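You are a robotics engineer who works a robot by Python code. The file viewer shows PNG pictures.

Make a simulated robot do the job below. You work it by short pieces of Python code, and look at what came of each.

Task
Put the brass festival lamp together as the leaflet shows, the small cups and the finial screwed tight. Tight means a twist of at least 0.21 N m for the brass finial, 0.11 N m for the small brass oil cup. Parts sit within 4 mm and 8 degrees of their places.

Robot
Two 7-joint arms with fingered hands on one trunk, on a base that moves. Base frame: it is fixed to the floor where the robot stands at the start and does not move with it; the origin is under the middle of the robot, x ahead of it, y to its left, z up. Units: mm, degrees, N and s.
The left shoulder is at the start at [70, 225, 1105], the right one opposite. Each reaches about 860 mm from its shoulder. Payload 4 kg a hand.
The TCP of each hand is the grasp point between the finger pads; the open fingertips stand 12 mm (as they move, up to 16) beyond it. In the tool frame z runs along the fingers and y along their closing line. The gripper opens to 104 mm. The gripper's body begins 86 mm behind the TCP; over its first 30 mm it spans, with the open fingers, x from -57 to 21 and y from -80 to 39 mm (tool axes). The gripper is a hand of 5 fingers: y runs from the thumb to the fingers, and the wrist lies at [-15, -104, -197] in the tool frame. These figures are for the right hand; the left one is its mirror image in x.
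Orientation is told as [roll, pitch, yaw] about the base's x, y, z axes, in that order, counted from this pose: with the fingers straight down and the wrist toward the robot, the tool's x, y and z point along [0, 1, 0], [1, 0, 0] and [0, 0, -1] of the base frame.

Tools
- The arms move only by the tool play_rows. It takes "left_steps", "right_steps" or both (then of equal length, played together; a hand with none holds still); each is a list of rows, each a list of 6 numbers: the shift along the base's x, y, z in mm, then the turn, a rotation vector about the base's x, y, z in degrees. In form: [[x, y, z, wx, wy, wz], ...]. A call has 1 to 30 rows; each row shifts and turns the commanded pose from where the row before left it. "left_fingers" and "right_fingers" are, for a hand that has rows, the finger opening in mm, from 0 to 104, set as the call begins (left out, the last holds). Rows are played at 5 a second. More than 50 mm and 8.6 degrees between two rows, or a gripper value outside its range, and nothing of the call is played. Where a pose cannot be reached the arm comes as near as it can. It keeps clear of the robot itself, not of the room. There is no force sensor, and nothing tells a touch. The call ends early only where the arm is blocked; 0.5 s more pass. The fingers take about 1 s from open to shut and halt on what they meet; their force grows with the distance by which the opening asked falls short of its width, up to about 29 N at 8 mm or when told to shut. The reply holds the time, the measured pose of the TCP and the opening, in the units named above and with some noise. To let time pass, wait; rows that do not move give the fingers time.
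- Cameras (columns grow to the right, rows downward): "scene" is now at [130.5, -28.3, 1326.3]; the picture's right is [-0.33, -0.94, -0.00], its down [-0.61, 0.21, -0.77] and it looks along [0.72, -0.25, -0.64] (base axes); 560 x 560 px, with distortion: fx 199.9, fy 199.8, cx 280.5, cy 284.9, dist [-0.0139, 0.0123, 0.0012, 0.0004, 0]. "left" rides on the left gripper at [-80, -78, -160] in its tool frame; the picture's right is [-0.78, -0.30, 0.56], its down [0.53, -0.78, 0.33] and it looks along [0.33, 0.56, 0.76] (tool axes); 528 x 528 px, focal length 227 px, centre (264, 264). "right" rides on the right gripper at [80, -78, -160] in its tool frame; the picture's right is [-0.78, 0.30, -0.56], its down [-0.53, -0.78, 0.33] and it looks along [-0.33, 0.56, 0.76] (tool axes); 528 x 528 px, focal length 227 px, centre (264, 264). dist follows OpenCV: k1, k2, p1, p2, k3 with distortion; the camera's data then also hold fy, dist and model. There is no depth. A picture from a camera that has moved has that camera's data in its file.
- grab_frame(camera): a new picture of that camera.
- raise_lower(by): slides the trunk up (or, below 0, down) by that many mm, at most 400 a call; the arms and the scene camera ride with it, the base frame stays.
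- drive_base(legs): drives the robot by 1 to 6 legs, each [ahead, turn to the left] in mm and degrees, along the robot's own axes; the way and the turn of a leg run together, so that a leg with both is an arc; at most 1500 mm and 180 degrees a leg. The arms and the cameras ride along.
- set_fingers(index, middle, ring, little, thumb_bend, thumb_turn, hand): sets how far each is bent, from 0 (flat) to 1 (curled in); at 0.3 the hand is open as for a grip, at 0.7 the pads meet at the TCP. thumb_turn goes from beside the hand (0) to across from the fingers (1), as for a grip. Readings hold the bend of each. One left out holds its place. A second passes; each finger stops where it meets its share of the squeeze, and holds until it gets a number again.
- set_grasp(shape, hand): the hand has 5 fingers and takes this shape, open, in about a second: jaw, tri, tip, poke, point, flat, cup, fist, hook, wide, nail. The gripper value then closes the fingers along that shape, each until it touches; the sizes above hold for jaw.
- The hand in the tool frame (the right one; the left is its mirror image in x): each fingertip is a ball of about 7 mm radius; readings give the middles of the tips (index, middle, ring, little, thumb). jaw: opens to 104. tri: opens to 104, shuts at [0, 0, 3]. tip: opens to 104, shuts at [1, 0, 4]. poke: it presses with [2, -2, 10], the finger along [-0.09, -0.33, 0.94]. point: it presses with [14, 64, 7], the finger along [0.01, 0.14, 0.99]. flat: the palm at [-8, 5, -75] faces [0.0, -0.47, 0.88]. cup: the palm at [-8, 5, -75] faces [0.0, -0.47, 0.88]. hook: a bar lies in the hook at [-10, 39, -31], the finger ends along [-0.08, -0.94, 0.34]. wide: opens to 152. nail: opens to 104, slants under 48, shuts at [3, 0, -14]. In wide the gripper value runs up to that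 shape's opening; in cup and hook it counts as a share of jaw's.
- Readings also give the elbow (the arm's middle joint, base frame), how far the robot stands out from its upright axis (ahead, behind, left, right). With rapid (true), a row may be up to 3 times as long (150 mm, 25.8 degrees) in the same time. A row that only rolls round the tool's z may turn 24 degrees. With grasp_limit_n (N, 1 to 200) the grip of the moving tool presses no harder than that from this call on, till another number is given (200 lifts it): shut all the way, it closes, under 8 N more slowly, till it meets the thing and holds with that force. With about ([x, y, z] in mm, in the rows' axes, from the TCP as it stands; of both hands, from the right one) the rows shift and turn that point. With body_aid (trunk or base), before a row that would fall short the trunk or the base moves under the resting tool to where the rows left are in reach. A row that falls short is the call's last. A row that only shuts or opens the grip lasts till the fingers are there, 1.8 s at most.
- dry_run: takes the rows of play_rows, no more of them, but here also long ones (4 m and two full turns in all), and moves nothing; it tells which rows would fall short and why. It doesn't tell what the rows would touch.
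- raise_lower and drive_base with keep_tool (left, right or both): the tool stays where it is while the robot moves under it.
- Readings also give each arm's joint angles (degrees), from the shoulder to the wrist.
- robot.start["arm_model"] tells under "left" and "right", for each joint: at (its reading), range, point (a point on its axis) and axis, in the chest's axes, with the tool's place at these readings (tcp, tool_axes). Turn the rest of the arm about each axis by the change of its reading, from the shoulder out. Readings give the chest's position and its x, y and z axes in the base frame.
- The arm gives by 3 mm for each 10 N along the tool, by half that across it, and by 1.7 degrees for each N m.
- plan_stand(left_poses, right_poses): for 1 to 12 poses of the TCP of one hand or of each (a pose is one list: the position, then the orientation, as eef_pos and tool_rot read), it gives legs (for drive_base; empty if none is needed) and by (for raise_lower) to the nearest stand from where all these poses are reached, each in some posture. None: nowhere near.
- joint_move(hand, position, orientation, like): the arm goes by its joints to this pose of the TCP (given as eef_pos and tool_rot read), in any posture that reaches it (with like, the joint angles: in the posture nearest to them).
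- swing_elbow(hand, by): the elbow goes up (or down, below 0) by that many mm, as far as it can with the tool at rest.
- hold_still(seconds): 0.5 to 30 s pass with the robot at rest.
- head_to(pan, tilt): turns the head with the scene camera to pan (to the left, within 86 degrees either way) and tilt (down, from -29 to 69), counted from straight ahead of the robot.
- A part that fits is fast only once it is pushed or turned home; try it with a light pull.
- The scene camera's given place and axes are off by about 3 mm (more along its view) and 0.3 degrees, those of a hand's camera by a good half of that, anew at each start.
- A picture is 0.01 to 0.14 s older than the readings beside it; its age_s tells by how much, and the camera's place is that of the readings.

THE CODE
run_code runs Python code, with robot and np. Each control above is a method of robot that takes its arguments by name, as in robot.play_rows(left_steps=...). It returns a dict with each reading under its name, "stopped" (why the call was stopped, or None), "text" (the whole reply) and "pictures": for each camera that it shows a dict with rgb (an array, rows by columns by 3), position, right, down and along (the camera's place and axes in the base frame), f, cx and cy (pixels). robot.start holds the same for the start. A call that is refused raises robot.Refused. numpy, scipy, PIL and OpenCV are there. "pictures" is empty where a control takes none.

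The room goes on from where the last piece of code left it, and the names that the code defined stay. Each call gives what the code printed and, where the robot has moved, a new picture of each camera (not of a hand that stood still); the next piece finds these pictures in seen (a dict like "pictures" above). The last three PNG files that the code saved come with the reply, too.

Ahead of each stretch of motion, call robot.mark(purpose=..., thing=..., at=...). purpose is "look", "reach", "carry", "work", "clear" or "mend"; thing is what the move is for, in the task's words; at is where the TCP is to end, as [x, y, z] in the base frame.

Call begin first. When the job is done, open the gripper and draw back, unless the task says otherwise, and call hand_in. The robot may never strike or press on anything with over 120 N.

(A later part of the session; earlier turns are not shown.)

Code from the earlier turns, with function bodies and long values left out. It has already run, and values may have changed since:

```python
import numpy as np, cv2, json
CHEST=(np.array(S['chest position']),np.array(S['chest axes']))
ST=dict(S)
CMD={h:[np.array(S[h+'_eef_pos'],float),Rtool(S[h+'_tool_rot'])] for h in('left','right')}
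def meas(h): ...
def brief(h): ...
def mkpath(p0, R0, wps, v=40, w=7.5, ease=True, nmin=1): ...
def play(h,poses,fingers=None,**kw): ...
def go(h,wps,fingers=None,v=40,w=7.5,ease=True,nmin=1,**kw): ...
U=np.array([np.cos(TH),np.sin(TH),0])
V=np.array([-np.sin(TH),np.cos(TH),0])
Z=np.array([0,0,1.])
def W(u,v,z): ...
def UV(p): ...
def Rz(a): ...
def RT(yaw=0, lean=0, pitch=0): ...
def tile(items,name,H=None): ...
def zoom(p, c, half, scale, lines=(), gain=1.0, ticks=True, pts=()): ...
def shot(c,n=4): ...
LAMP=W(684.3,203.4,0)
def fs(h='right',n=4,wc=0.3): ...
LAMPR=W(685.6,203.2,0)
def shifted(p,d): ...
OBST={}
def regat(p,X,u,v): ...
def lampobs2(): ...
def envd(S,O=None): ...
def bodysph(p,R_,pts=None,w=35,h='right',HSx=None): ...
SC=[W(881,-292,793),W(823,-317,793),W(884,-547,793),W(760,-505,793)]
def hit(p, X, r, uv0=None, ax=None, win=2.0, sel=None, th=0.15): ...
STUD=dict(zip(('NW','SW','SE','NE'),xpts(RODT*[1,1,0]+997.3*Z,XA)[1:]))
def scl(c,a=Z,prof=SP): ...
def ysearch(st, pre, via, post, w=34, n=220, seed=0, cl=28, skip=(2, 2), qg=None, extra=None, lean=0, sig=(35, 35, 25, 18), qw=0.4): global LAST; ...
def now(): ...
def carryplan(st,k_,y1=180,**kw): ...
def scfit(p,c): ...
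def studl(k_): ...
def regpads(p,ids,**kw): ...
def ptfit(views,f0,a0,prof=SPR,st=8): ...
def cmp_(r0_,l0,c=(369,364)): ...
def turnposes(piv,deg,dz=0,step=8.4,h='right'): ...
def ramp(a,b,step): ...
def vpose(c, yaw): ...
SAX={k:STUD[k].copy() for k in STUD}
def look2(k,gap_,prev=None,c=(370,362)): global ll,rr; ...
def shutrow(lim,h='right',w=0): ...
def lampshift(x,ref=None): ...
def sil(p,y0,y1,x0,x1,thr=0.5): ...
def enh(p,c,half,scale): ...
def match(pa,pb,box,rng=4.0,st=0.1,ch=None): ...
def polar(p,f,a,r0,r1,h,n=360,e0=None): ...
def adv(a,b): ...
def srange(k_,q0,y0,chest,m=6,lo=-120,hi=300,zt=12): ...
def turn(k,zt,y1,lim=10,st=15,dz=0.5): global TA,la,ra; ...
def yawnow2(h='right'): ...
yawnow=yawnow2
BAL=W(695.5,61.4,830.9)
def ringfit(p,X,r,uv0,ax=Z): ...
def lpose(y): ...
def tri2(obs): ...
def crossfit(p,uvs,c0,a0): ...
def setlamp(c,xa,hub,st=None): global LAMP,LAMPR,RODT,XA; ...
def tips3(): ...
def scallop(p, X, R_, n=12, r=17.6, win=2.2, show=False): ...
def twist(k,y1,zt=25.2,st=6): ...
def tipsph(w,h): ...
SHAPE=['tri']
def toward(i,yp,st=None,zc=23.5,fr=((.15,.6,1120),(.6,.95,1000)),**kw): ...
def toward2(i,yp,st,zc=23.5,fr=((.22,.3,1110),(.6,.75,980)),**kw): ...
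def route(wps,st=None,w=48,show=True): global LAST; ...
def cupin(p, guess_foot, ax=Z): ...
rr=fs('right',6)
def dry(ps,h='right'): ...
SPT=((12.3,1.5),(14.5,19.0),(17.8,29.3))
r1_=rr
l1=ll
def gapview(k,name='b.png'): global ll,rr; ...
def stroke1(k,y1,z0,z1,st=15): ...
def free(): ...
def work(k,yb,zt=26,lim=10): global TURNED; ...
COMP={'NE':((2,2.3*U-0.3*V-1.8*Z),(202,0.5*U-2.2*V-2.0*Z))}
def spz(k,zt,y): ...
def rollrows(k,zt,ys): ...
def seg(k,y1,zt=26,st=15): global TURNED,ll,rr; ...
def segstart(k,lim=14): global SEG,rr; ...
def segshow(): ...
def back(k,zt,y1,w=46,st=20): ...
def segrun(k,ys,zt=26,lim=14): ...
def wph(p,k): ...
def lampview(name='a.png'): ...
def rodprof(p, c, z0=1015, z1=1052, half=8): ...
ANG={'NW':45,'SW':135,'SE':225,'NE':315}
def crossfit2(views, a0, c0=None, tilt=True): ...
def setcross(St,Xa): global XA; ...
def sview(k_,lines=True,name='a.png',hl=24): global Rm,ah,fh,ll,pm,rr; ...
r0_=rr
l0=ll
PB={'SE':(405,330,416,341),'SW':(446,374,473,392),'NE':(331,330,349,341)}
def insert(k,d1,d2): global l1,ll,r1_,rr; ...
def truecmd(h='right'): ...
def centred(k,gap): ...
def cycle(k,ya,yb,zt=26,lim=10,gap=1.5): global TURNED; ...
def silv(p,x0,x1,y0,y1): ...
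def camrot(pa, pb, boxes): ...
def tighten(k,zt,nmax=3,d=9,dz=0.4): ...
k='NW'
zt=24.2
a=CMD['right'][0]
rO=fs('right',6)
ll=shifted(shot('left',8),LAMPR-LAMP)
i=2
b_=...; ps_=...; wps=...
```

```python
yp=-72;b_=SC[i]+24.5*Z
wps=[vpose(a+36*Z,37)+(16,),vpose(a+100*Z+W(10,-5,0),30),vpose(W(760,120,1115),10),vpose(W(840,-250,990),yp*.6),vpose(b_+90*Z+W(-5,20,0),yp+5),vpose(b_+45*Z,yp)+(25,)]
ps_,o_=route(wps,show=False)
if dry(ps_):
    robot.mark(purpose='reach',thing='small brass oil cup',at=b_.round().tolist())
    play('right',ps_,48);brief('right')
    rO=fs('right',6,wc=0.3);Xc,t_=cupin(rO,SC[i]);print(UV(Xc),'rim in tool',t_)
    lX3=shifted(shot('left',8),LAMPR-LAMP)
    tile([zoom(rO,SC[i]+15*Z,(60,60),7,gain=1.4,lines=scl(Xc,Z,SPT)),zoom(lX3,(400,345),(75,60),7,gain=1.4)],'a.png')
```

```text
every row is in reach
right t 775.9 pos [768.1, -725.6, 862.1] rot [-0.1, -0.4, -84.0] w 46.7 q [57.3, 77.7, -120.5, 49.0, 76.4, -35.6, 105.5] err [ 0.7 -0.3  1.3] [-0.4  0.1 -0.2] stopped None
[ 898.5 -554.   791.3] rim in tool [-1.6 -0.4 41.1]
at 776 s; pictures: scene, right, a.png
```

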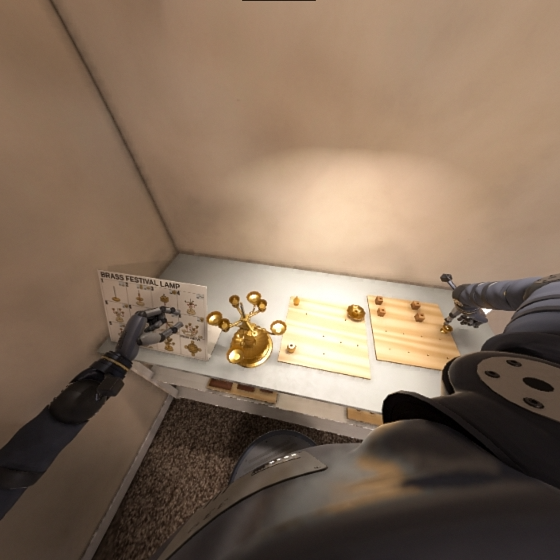

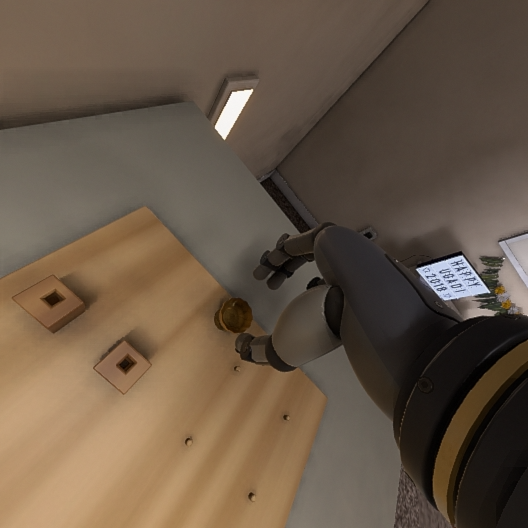

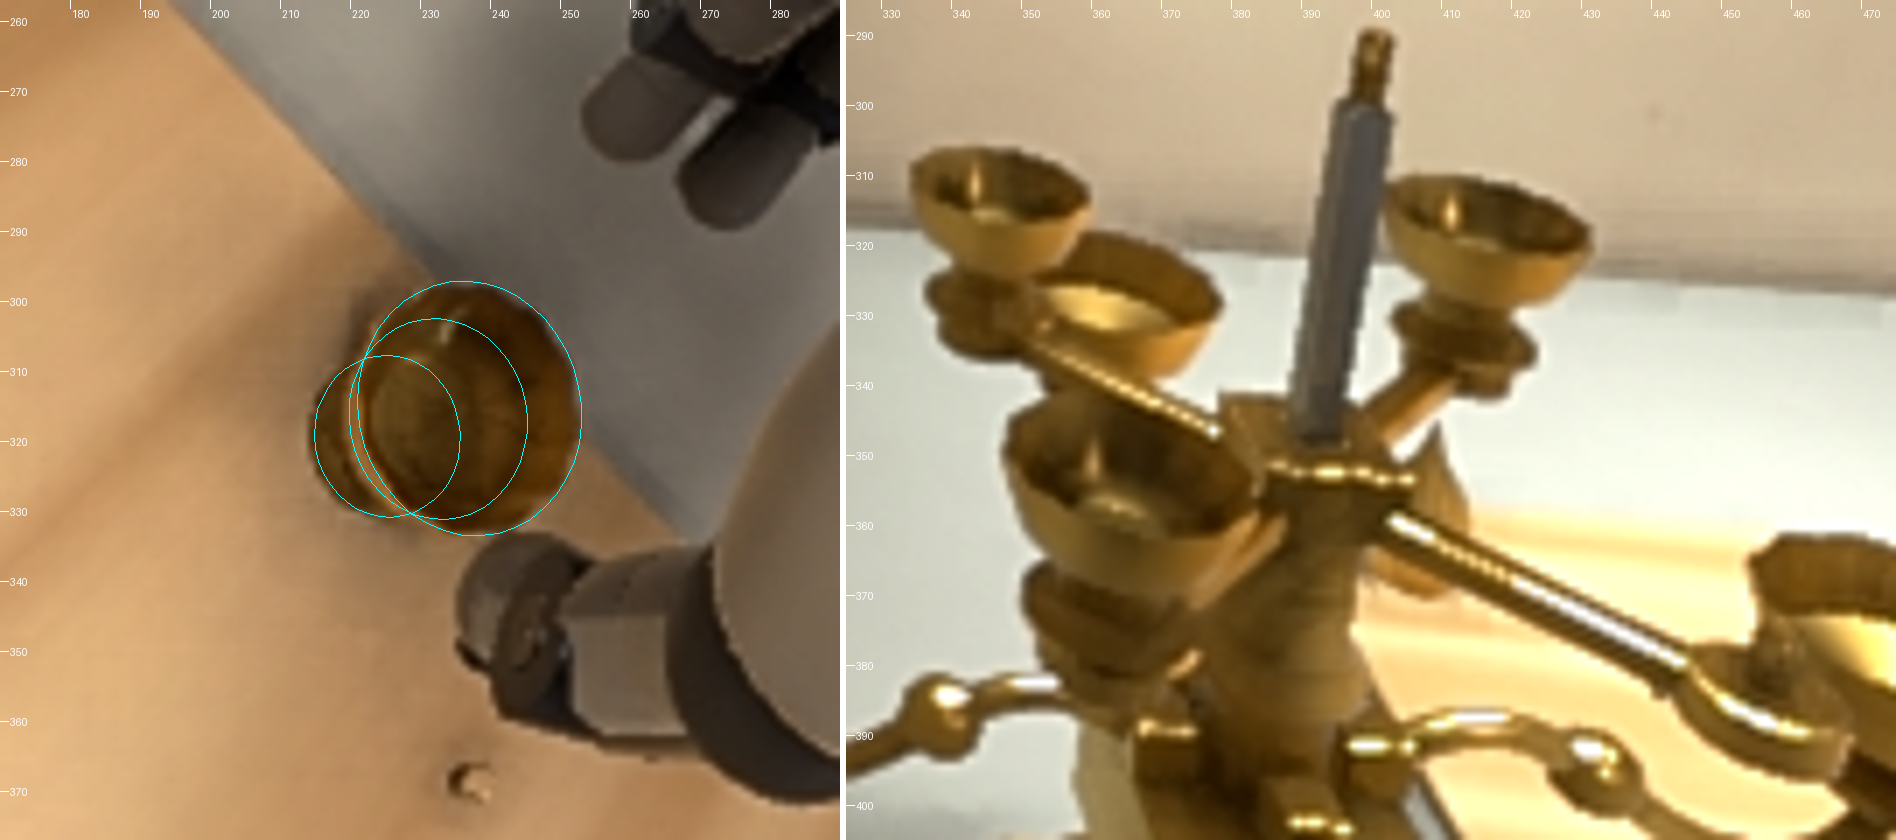

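```python
lc=regat(lX3,BAL,*hit(lX3,BAL,11,win=2.5))
St,Xa,y_=crossfit2([(lc,{'NE':(346.5,311.5),'NW':(365.5,351.5),'SW':None,'SE':(416.5,316)})],91);setcross(St,Xa);print({k_:UV(v) for k_,v in St.items()})
c=Xc+24.5*Z;e=np.array([0.4,-0.2,1.2])
ps=mkpath(*CMD['right'],[vpose(c-e+12*Z,yp),vpose(c-e,yp)+(8,)],17,7.5,False)
if dry(ps):
    play('right',ps);brief('right')
    rO=fs('right',6,wc=0.2);Xc,t_=cupin(rO,SC[i]);print(UV(Xc),'rim in tool',t_)
    if abs(t_[0])<2.2 and abs(t_[1])<3 and abs(t_[2]+4.8)<2:
        shutrow(10);brief('right');print(tips3().tolist())
        r_pick=fs('right',6,wc=0.2);Xc,t_=cupin(r_pick,SC[i]);print('rim in tool',t_)
        tile([zoom(rO,(258,305),(45,45),10,gain=1.5,lines=scl(Xc,Z,SPT)),zoom(r_pick,(258,305),(45,45),10,gain=1.5,lines=scl(Xc,Z,SPT))],'a.png')
```

```text
res [-0.2 -0.1  0.   0.   0.1 -0.1  0.1  0.1] shift [ 3.1 -4.1] ang 89.9 tilt [-0.  0.] dz -0.6
{'NW': array([640.4, 262.6, 989.7]), 'SW': array([640.3, 168.6, 989.7]), 'SE': array([734.4, 168.5, 989.7]), 'NE': array([734.5, 262.5, 989.7])}
every row is in reach
right t 777.1 pos [767.2, -725.4, 814.6] rot [-0.1, -0.2, -84.0] w 46.7 q [45.6, 68.9, -118.5, 36.7, 87.8, -29.8, 101.1] err [1.4 0.5 0. ] [-0.2  0.1 -0.2] stopped None
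[ 900.1 -554.2  791.3] rim in tool [ 0.7  0.5 -5.9]
right t 778.4 pos [767.0, -725.5, 814.8] rot [-0.1, -0.3, -84.0] w 25.6 q [45.7, 68.9, -118.5, 36.8, 87.8, -29.9, 101.2] err [1.2 0.4 0.2] [-0.3  0.1 -0.2] stopped None
[[9.0, 19.8, 4.3], [-7.9, 20.7, 4.2], [0.0, -21.2, 3.7]]
rim in tool [ 0.6 -0.4 -5.8]
at 778 s; pictures: scene, right, a.png
```

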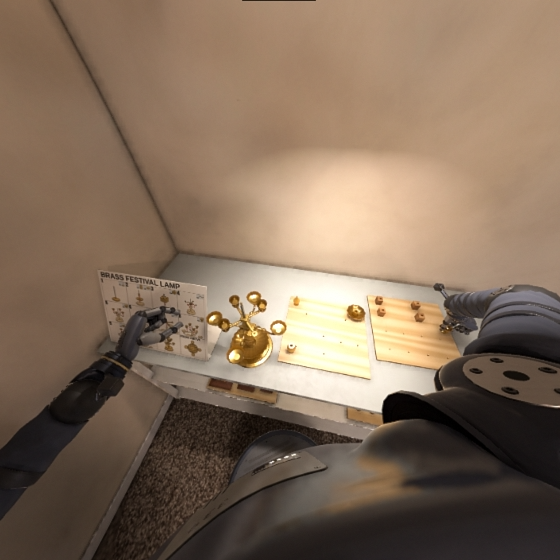

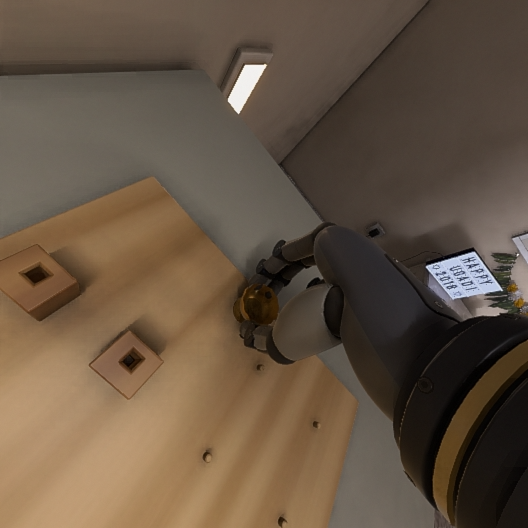

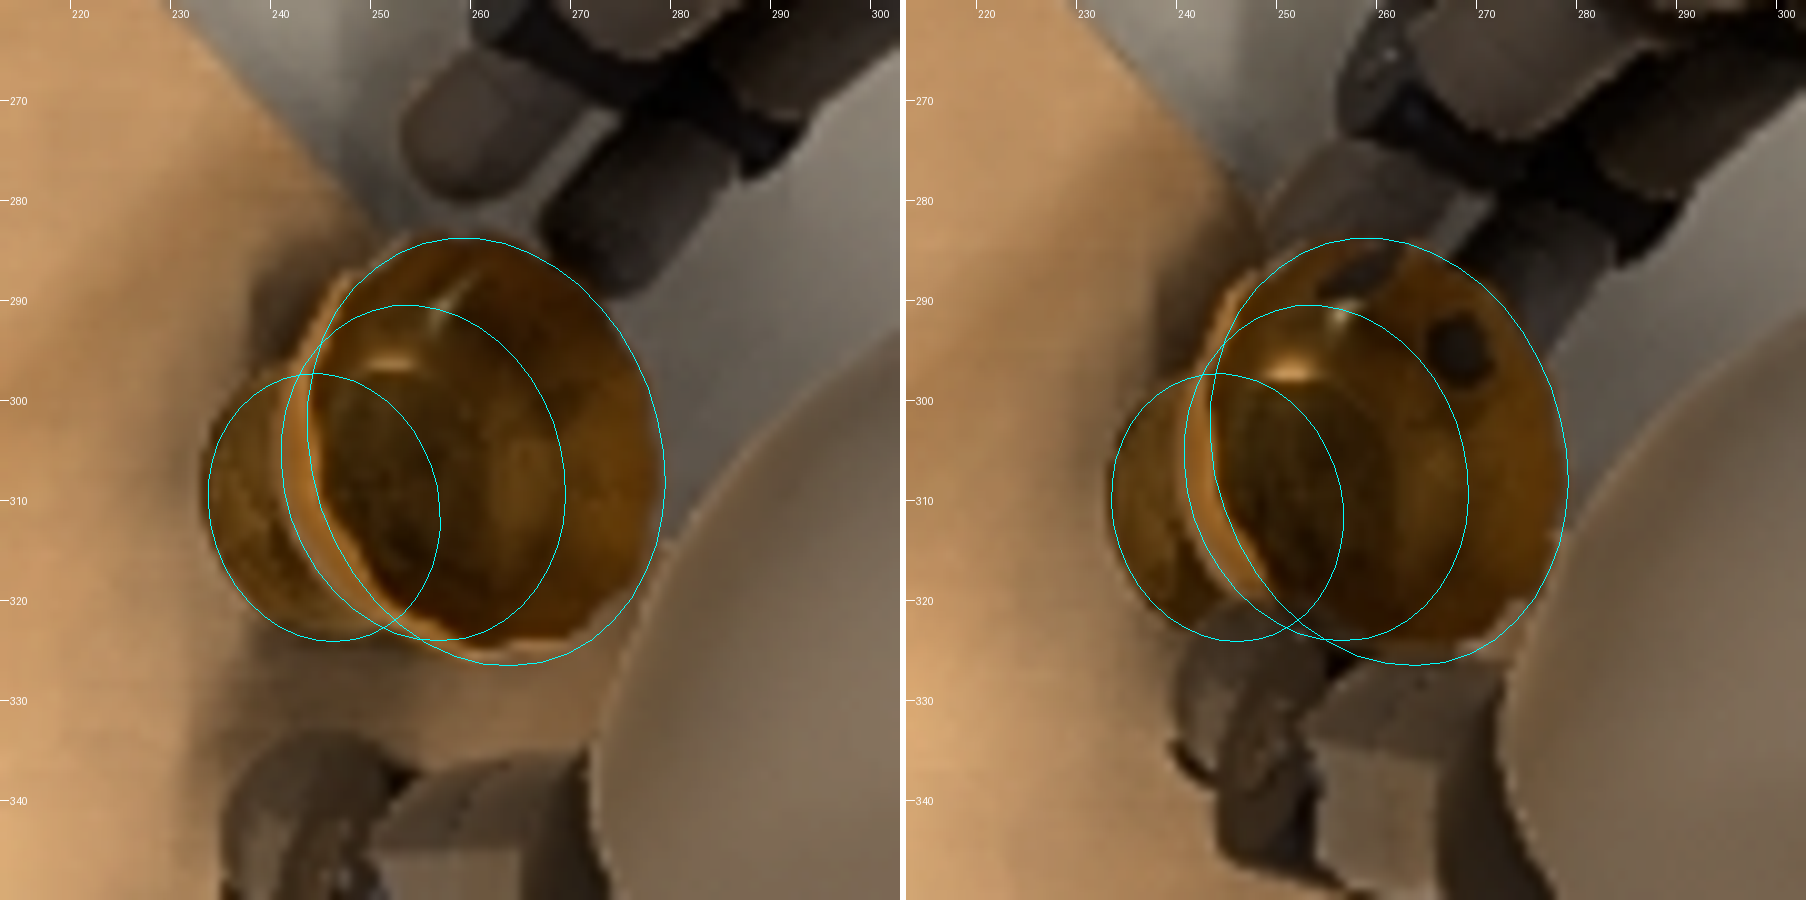

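```python
OBST.pop('sc2',None);GS=(np.array([0.0,0.3,24.2]),np.array([0,0,-1.]))
cc=LAMPR-0.7*V;setcross({k_:cc+Rz(90+ANG[k_]-11.8)@np.array([66.5,0,0])+990*Z for k_ in ANG},90)
k='SW';ya=200;a=CMD['right'][0];b_=STUD[k]+(24.2+9.7+6)*Z-RT(ya,0)@(GS[0]*[1,1,0])
wps=[vpose(a+45*Z,-72)+(22,),vpose(W(860,-400,930),-35),vpose(W(790,-200,990),30),vpose(W(700,20,1060),120),vpose(b_+W(0,-30,50),175),vpose(b_+14*Z,ya-2),vpose(b_,ya)+(12,)]
ps_,o_=route(wps,w=30)
s=srange(k,o_[-1][0],ya,CHEST,zt=26);print(min(s),max(s),max(v[0][5] for v in s.values()),max(t[0][5] for t in o_))
dry(ps_)
```

```text
[ 898. -554.  826.] -72 [  48.   71. -119.   40.   86.  -31.  102.] [ 655. -364. 1244.] 0.0
[ 886. -505.  882.] -60 [  66.   88. -121.   70.   54.  -38.  113.] [ 616. -417. 1313.] 0.0
[ 860. -402.  929.] -35 [  71.  100. -114.   97.   35.  -43.  104.] [ 562. -450. 1339.] 0.0
[ 834. -325.  952.] -11 [  70.  105. -111.  110.   28.  -37.   90.] [ 537. -460. 1351.] 0.0
[ 807. -249.  975.] 14 [  65.  106. -104.  119.   31.  -29.   70.] [ 533. -461. 1361.] 0.0
[ 781. -179.  997.] 39 [ 55. 105. -91. 123.  50. -22.  39.] [ 549. -454. 1371.] 0.0
[ 757. -118. 1016.] 63 [ 45. 101. -76. 124.  83. -24.  -7.] [ 573. -443. 1367.] 0.1
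[ 732.  -58. 1035.] 88 [ 49.  91. -70. 123. 100. -39. -34.] [ 607. -423. 1332.] 0.0
[ 707.    3. 1054.] 113 [ 54.  77. -66. 119. 105. -57. -49.] [ 655. -377. 1287.] 0.0
[ 680.   59. 1066.] 138 [ 60.  61. -66. 113. 107. -73. -61.] [ 700. -303. 1252.] 0.0
[ 652.  114. 1075.] 162 [ 65.  44. -68. 104. 109. -87. -73.] [ 728. -211. 1236.] 0.0
[ 638.  158. 1061.] 187 [ 68.  29. -73.  92. 109. -98. -90.] [ 730. -124. 1230.] 0.0
[ 638.  172. 1030.] 200 [  68.   23.  -77.   85.  105. -103. -103.] [ 722.  -88. 1221.] 0.0
[ 638.  172. 1030.] 200 [  68.   23.  -77.   85.  105. -103. -103.] [ 722.  -88. 1221.] 0.0
[[ 55.  63.  65.  70.  72.  90. 116. 134. 133. 138. 149. 161. 164. 171. 179. 190. 203. 209. 188. 169. 151. 136. 122. 110. 100.  95.  91.  92.  91.  79.  73.  68.  62.  46.  29.  22.  21.]
 [208. 228. 250. 275. 300. 324. 341. 353. 365. 375. 385. 394. 402. 407. 406. 403. 398. 393. 386. 378. 369. 358. 347. 336. 325. 310. 292. 274. 258. 241. 221. 203. 184. 164. 145. 131. 125.]] max joint step 16.0
70 215 -56.94060380955788 -21.0886179735933
every row is in reach
at 778 s; pictures: scene
```

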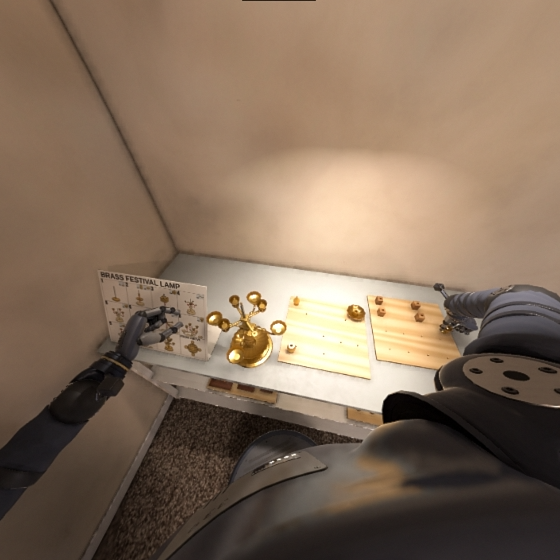

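```python
print(k,len(ps_),UV(ps_[0][0]),UV(ps_[-1][0]))
print(STUD, SAX, SHAPE, GS)
```

```text
SW 37 [ 898.1 -553.9  825.5] [ 637.6  172.1 1029.9]
{'NW': array([678.2, 130.1, 990. ]), 'SW': array([659.,  38., 990.]), 'SE': array([751. ,  18.8, 990. ]), 'NE': array([770.3, 110.8, 990. ])} {'NW': array([678.2, 130.1, 990.3]), 'SW': array([659. ,  38. , 990.3]), 'SE': array([751. ,  18.8, 990.3]), 'NE': array([770.3, 110.8, 990.3])} ['tri'] (array([ 0. ,  0.3, 24.2]), array([ 0.,  0., -1.]))
at 778 s; pictures: none, as the robot has not moved
```

```python
print(k)
if dry(ps_):
    robot.mark(purpose='carry',thing='small brass oil cup',at=ps_[-1][0].round().tolist())
    play('right',ps_)
    print(ST['stopped'],ST['right_width'],ST['right_joint angles'],UV(meas('right')[0]-CMD['right'][0]))
    sview(k,hl=22)
```

```text
SW
every row is in reach
None 25.0 [69.2, 23.1, -78.1, 84.5, 106.9, -101.9, -103.6] [-0.1  0.6  0.9]
foot-pad (model) [ 0.4  0.6 16. ] [[7.3, 18.7, 3.8], [-8.4, 19.5, 3.5], [1.1, -20.1, 2.9]] t 787.8
at 788 s; pictures: scene, right, a.png
```

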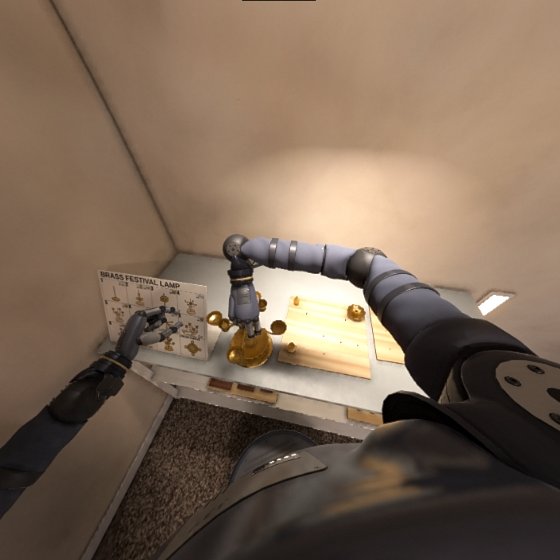

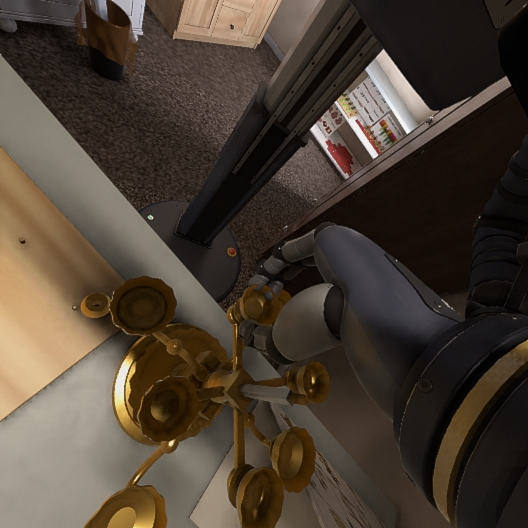

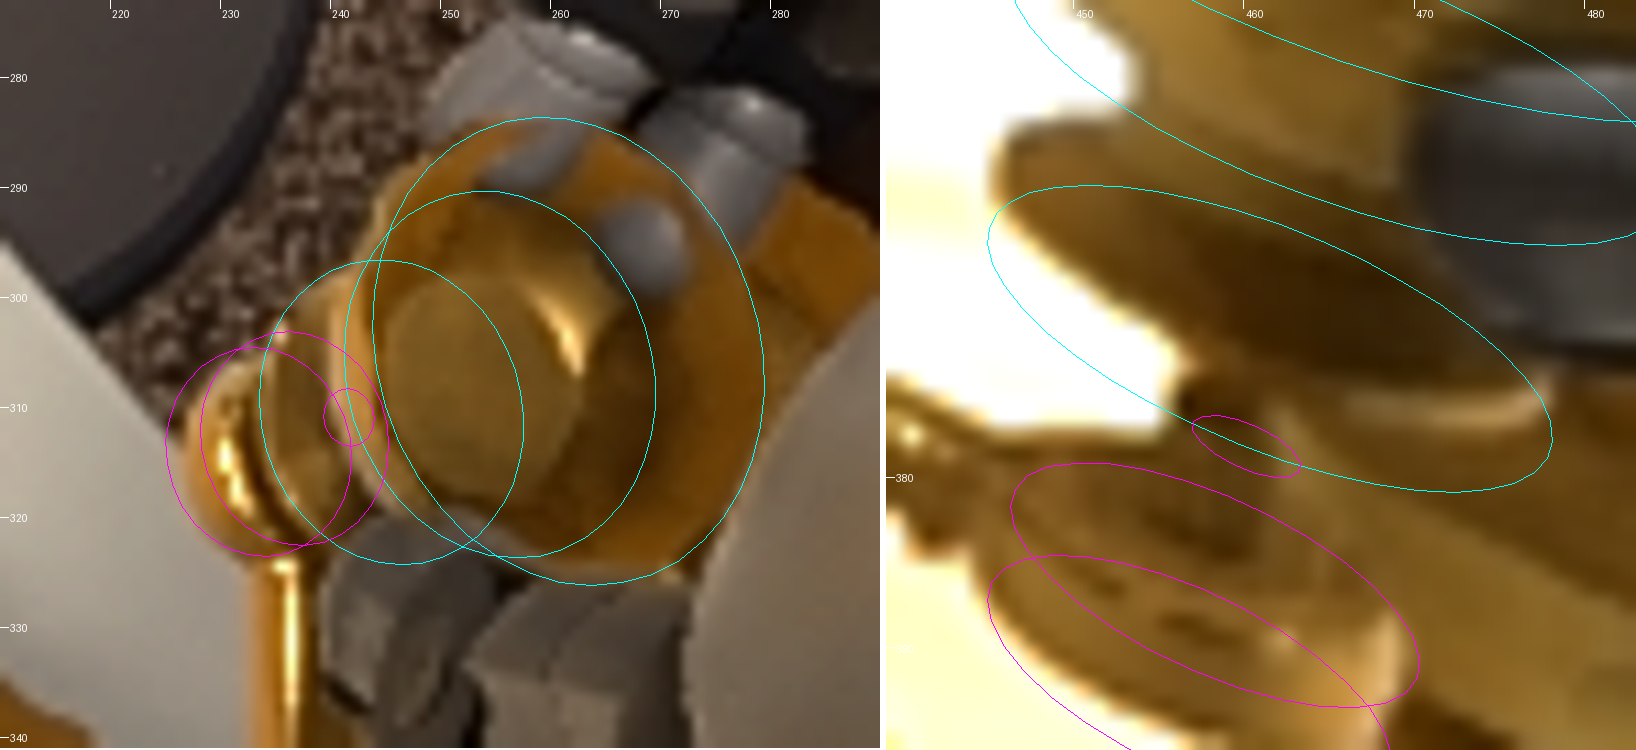

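```python
print(SPT); print(PB)
tile([zoom(ll,(460,372),(30,30),14,gain=1.8),zoom(rr,(245,310),(30,30),14,gain=1.8)],'a.png')
print(UV(ll['position']),UV(rr['position']))
```

```text
((12.3, 1.5), (14.5, 19.0), (17.8, 29.3))
{'SE': (405, 330, 416, 341), 'SW': (446, 374, 473, 392), 'NE': (331, 330, 349, 341)}
[ 417.8  342.3 1170.9] [ 740.7  124.2 1190.7]
at 788 s; pictures: a.png
```

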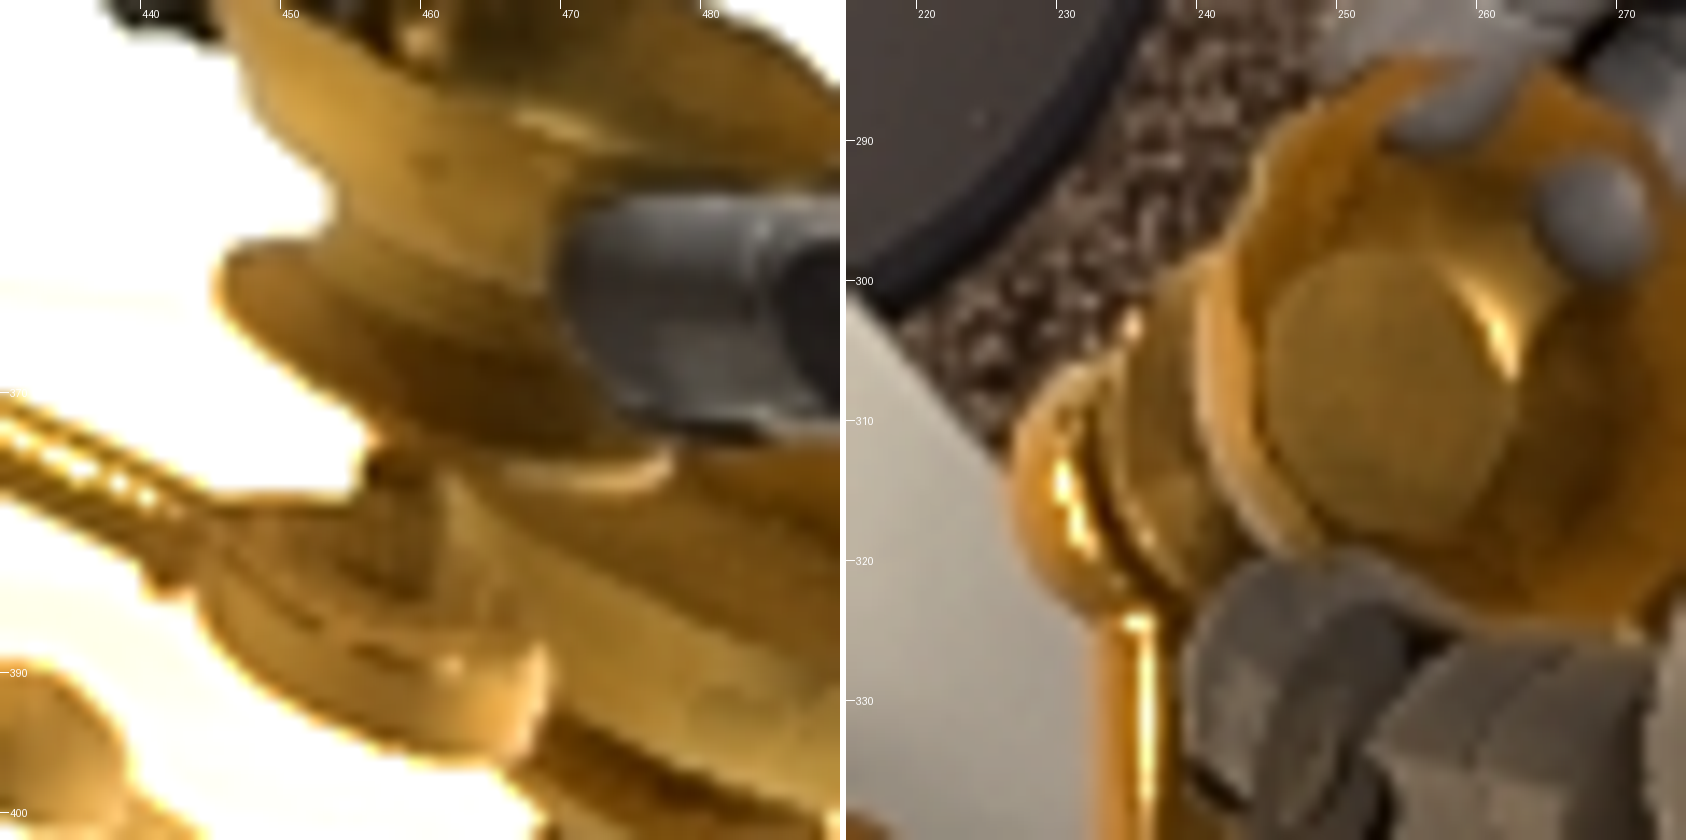

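```python
def insert(k,d1,d2,sh=np.zeros(3)):
    global rr,ll,r1_,l1
    p,R_=CMD['right'];p=p+sh;go('right',[(p-d1*Z,R_)],v=2.2,ease=False)
    rr=fs('right',6,wc=0);ll=shifted(shot('left',8),LAMPR-LAMP)
    ih=match(r0_,rr,(246,290,276,320),3);pd={k_:match(l0,ll,b,3) for k_,b in PB.items()};print('in-hand',ih,pd);r1_,l1=rr,ll
    if np.linalg.norm(ih[0])>1.3 or pd[k][0][1]>0.9:print('blocked');return False
    go('right',[(p-(d1+d2)*Z,R_)],v=1.5,ease=False);sview(k,hl=22)
    print('in-hand',match(r1_,rr,(246,290,276,320),3),{k_:match(l1,ll,b,3) for k_,b in PB.items()});return True
PB['SW']=(444,381,470,398)
r0_=rr;l0=ll
sh=0.1*U+0.8*V
robot.mark(purpose='carry',thing='small brass oil cup',at=(CMD['right'][0]+sh-11*Z).round().tolist())
print(insert(k,7.0,4.0,sh))
```

```text
right t 788.9 pos [661.1, 37.1, 1024.5] rot [0.1, -0.5, -172.1] w 23.6 q [68.7, 23.0, -78.3, 84.0, 106.4, -101.6, -104.2] err [ 1.6 -1.7  1.6] [-0.2  0.5 -0.3] stopped None
in-hand ([0.25, 0.62], 0.914) {'SE': ([-0.06, 0.0], 0.983), 'SW': ([0.06, 0.06], 0.985), 'NE': ([0.0, 0.0], 1.0)}
right t 789.8 pos [659.9, 37.7, 1020.7] rot [0.1, -0.6, -172.1] w 23.6 q [68.3, 22.9, -78.4, 83.7, 106.0, -101.4, -104.5] err [ 0.4 -1.1  1.8] [-0.2  0.6 -0.3] stopped None
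foot-pad (model) [ 0.4 -0.3  6.7] [[7.3, 18.7, 3.8], [-8.7, 19.8, 4.1], [0.1, -20.8, 2.7]] t 789.8
in-hand ([0.19, -0.12], 0.986) {'SE': ([-1.19, -0.44], 0.918), 'SW': ([-0.19, 0.25], 0.971), 'NE': ([-0.56, -0.75], 0.997)}
True
at 790 s; pictures: scene, right, a.png
```

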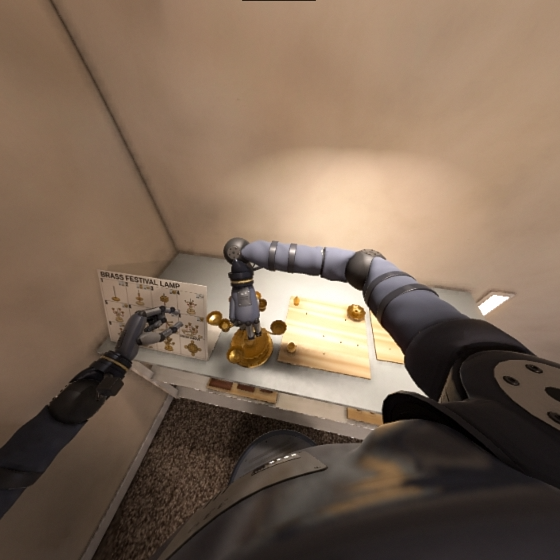

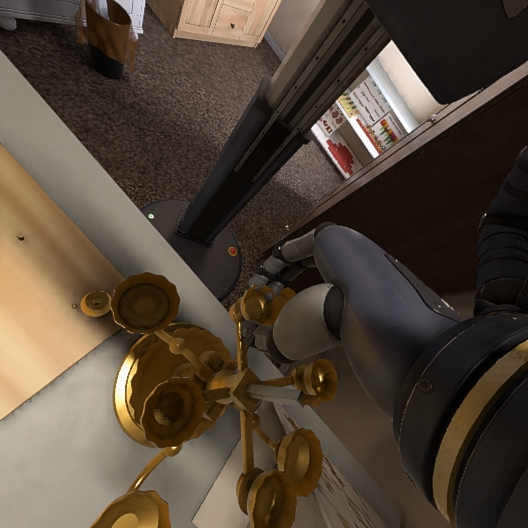

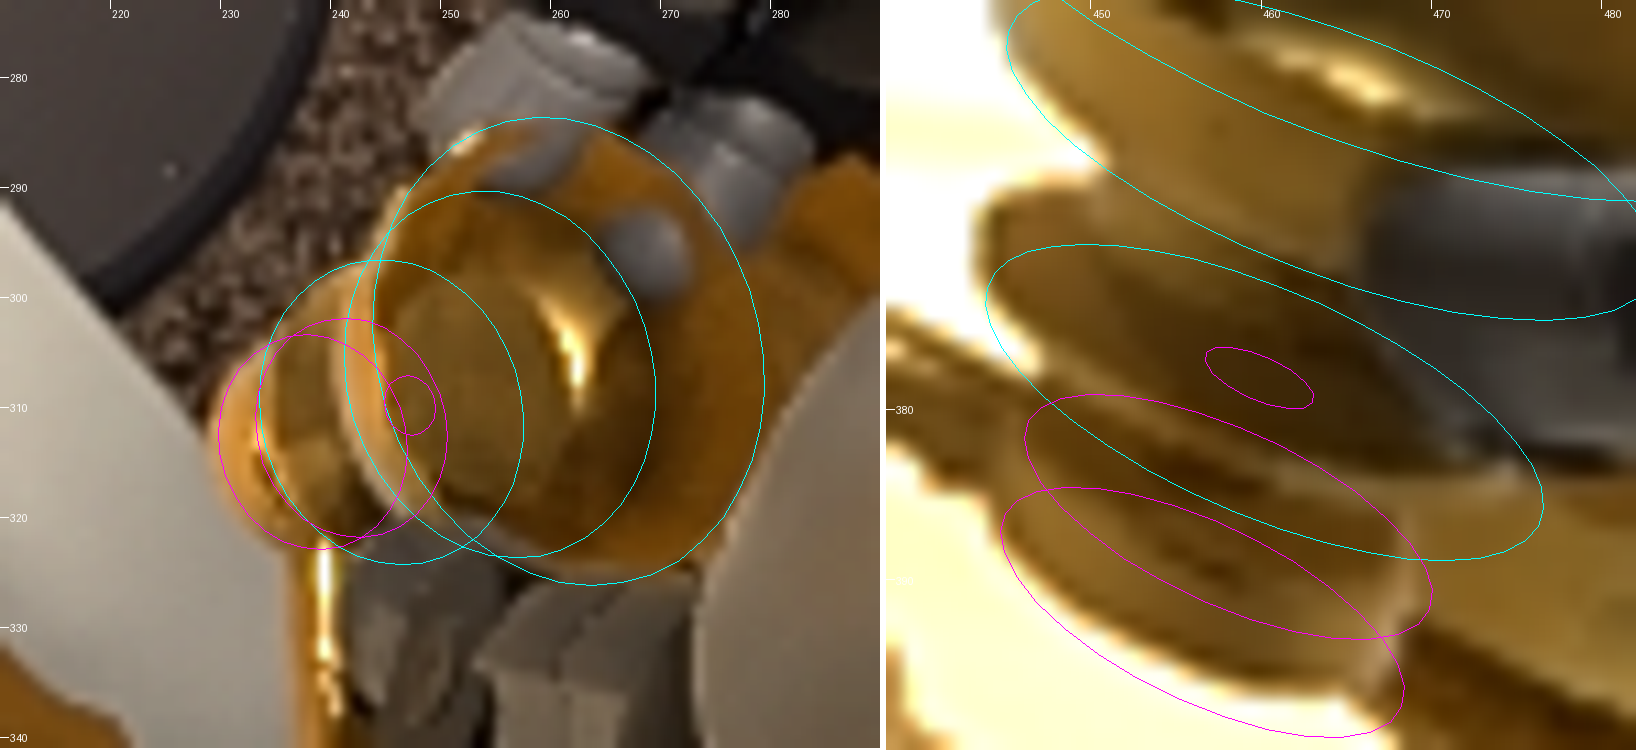

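```python
for b in [(283,345,326,392),(325,285,365,325),(365,250,385,300),(370,335,395,365),(300,420,420,500)]:
    print(b,match(l0,l1,b,3),match(l1,ll,b,3))
tile([zoom(l1,(390,345),(110,100),4,gain=1.3),zoom(ll,(390,345),(110,100),4,gain=1.3)],'a.png')
```

```text
(283, 345, 326, 392) ([0.0, 0.06], 0.999) ([-0.06, 0.0], 0.999)
(325, 285, 365, 325) ([0.0, 0.06], 0.998) ([-0.19, -0.69], 0.99)
(365, 250, 385, 300) ([-0.44, 0.5], 0.99) ([0.44, 0.44], 0.991)
(370, 335, 395, 365) ([0.0, 0.06], 0.998) ([0.19, -0.06], 0.964)
(300, 420, 420, 500) ([0.0, 0.0], 0.998) ([-0.12, -0.12], 0.997)
at 790 s; pictures: a.png
```

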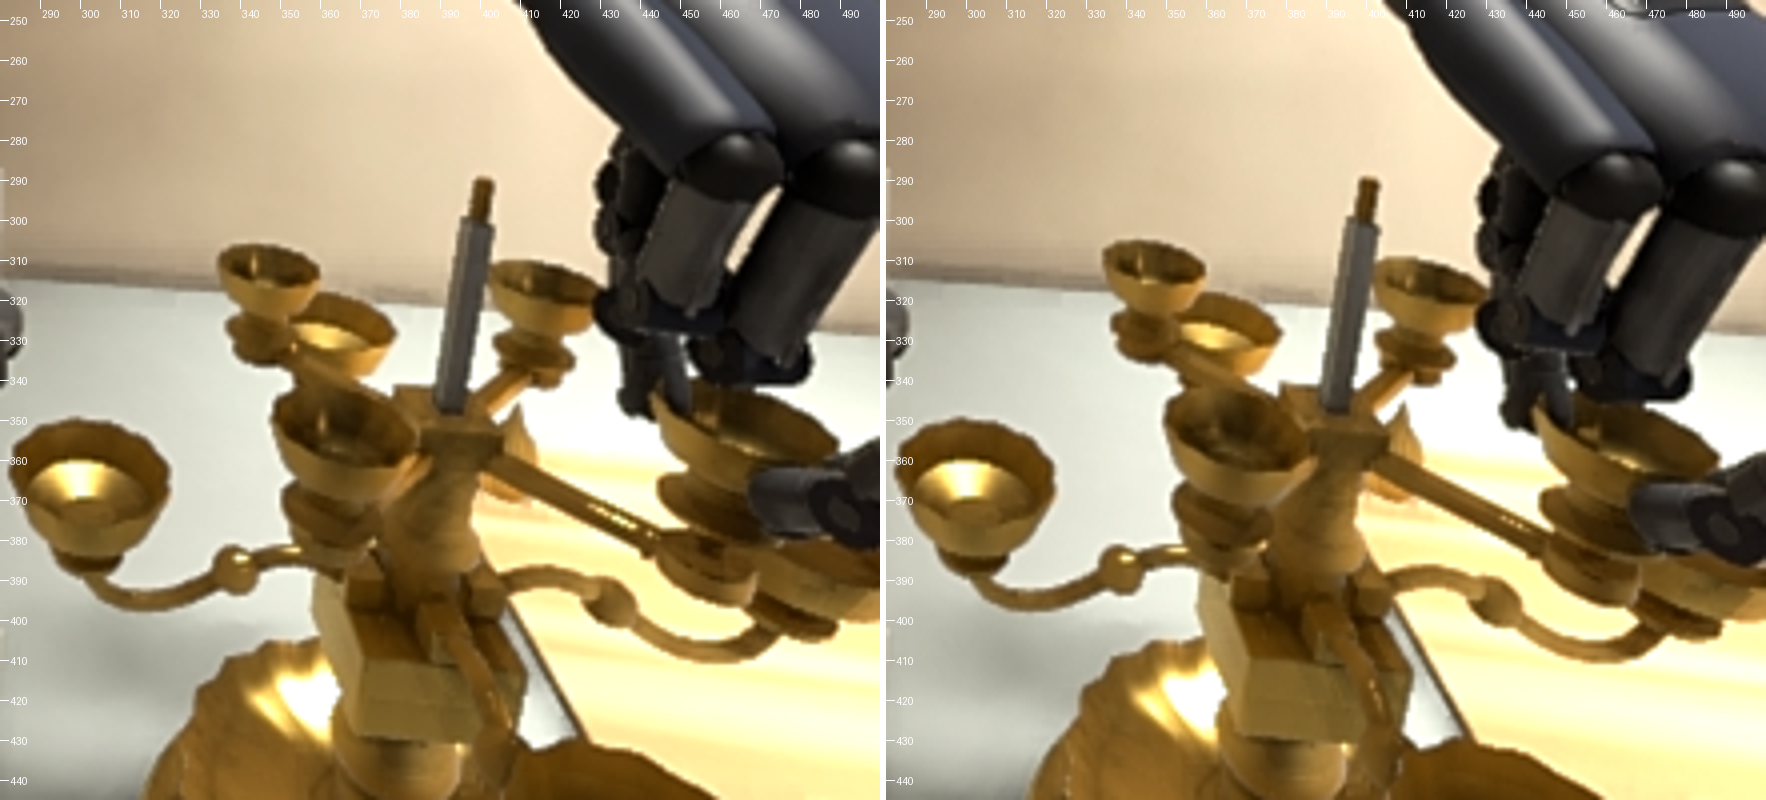

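```python
l2=ll;r2_=rr
p,R_=CMD['right']
robot.mark(purpose='carry',thing='small brass oil cup',at=(p-3.5*Z).round().tolist())
go('right',[(p-3.5*Z,R_)],v=1.5,ease=False);sview(k,hl=22)
print('in-hand',match(r2_,rr,(246,290,276,320),3),{k_:match(l2,ll,b,3) for k_,b in PB.items()},match(l2,ll,(325,285,365,325),3),match(l2,ll,(446,362,466,380),5))
```

```text
right t 790.7 pos [661.1, 39.5, 1017.9] rot [0.1, -0.6, -172.1] w 24.2 q [68.0, 22.8, -78.6, 83.4, 105.7, -101.2, -104.9] err [1.6 0.7 2.5] [-0.2  0.6 -0.3] stopped None
foot-pad (model) [ 1.3 -0.3  3.2] [[8.7, 19.9, 3.1], [-8.7, 19.8, 4.1], [0.4, -19.6, 3.1]] t 790.7
in-hand ([0.19, -0.12], 0.976) {'SE': ([-0.75, -0.31], 0.808), 'SW': ([0.56, -2.0], 0.94), 'NE': ([-0.38, 1.5], 0.997)} ([-0.88, 1.12], 0.978) ([-0.56, 2.62], 0.961)
at 791 s; pictures: scene, right, a.png
```

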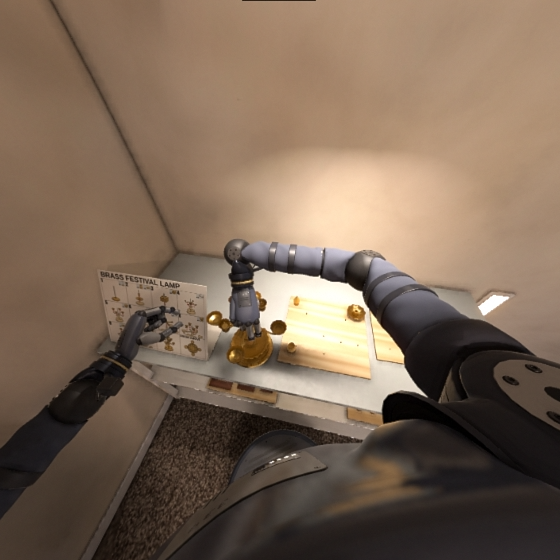

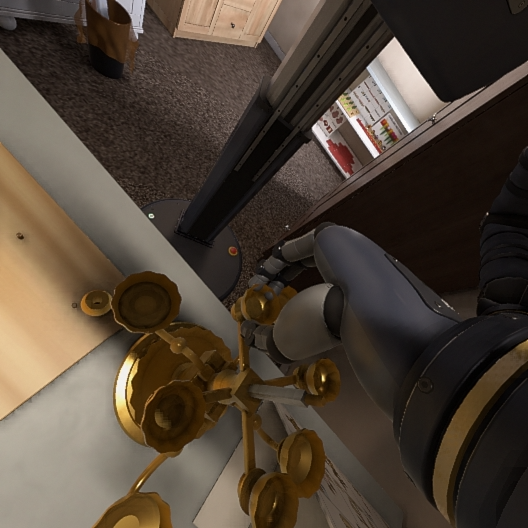

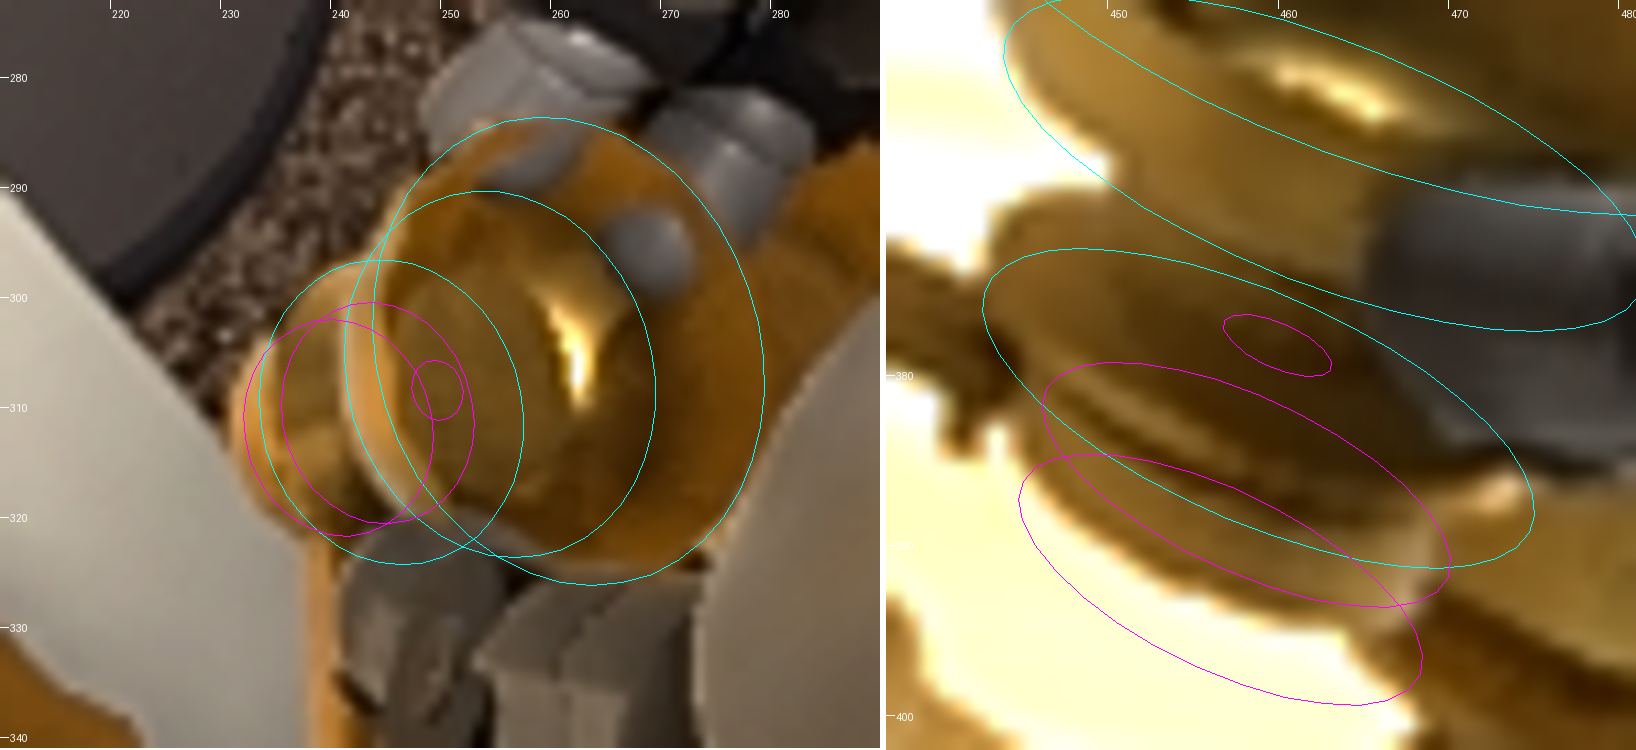

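```python
p,R_=CMD['right'];SAX[k]=np.array([p[0],p[1],990.3]);print(UV(SAX[k]),p[2]-990.3,yawnow(),COMP)
COMP.pop(k,None)
zt0=p[2]-990.3
ps=[vpose(SAX[k]+(zt0-0.7)*Z,200),vpose(SAX[k]+(zt0-1.4)*Z,196)]+[vpose(SAX[k]+(zt0-1.4-0.4*(196-y)/181)*Z,y) for y in ramp(196,15,15)]
print(dry(ps))
print(dry(ps+[vpose(SAX[k]+26*Z,y) for y in ramp(15,230,20)]))
```

```text
[637.7 172.9 990.3] 25.100000000000136 200.0 {}
every row is in reach
True
every row is in reach
True
at 791 s; pictures: scene
```

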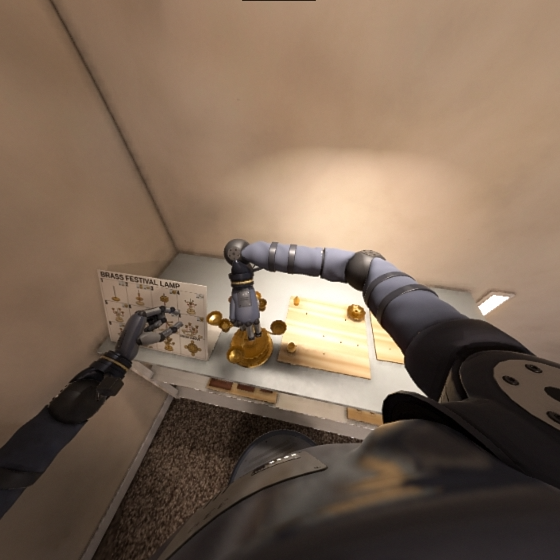

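```python
print({a:np.shape(b) for a,b in OBST.items()})
```

```text
{'cupL': (13, 4), 'board': (3, 4), 'cupF': (13, 4), 'blocks': (16, 4), 'cupR': (13, 4), 'lefthand': (80, 4), 'cupN': (13, 4), 'tube': (4, 4), 'cross': (29, 4), 'onNW': (11, 4), 'onNE': (11, 4), 'onSE': (11, 4)}
at 791 s; pictures: none, as the robot has not moved
```

```python
def sweepcl(c,ys,w):
    O=lampobs2();H=tipsph(w,'right');out=[]
    for y in ys:
        p,R_=vpose(c,y);d=envd(bodysph(p,R_,None,HSx=H),O);i=d[0].argmin();out.append((int(y),round(d[0].min(),1),int(i),round(d[1].min())))
    return out
print(sweepcl(SAX[k]+25*Z,range(0,250,15),25));print(sweepcl(SAX[k]+26*Z,range(0,250,15),46))
```

```text
[(0, np.float64(12.2), 40, 184), (15, np.float64(12.2), 40, 177), (30, np.float64(12.2), 40, 173), (45, np.float64(12.2), 40, 171), (60, np.float64(12.2), 40, 172), (75, np.float64(12.2), 40, 172), (90, np.float64(8.7), 37, 171), (105, np.float64(1.3), 37, 164), (120, np.float64(5.7), 37, 161), (135, np.float64(12.5), 40, 161), (150, np.float64(12.6), 40, 165), (165, np.float64(12.6), 40, 171), (180, np.float64(12.7), 40, 174), (195, np.float64(12.7), 40, 163), (210, np.float64(12.7), 40, 157), (225, np.float64(12.4), 47, 154), (240, np.float64(12.7), 40, 156)]
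[(0, np.float64(19.3), 0, 181), (15, np.float64(14.9), 6, 174), (30, np.float64(11.7), 6, 168), (45, np.float64(14.7), 16, 166), (60, np.float64(12.2), 16, 166), (75, np.float64(16.4), 16, 166), (90, np.float64(8.9), 37, 166), (105, np.float64(1.6), 37, 165), (120, np.float64(5.9), 37, 161), (135, np.float64(12.7), 34, 161), (150, np.float64(16.6), 31, 165), (165, np.float64(20.8), 40, 171), (180, np.float64(20.8), 40, 174), (195, np.float64(17.8), 40, 164), (210, np.float64(10.4), 46, 157), (225, np.float64(6.6), 46, 155), (240, np.float64(10.3), 46, 157)]
at 791 s; pictures: none, as the robot has not moved
```

```python
robot.mark(purpose='work',thing='small brass oil cup',at=ps[-1][0].round().tolist())
l3=ll
play('right',ps);TURNED=185;HIST=[]
gapview(k);HIST.append((rr,ll))
print(free(),ST['right_joint angles'],'cupL',match(l0,ll,(283,345,326,392)),'NE',match(l0,ll,(325,285,365,325),4))
tile([zoom(rr,(255,307),(60,50),7,gain=1.7),zoom(ll,(420,350),(100,80),4.4,gain=1.4)],'a.png')
```

```text
t 794.3 tips [[8.2, 17.9, 4.2], [-8.0, 18.2, 4.6], [0.8, -20.8, 2.6]] w 23.3 in-hand phase (np.float64(23.3), np.float64(0.15)) tcp [ 1.9 -0.4 24.4]
True [43.5, 24.6, -68.8, 124.9, 13.1, -114.0, 87.3] cupL ([-0.06, 0.12], 0.976) NE ([-1.12, 0.25], 0.991)
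at 794 s; pictures: scene, right, a.png
```

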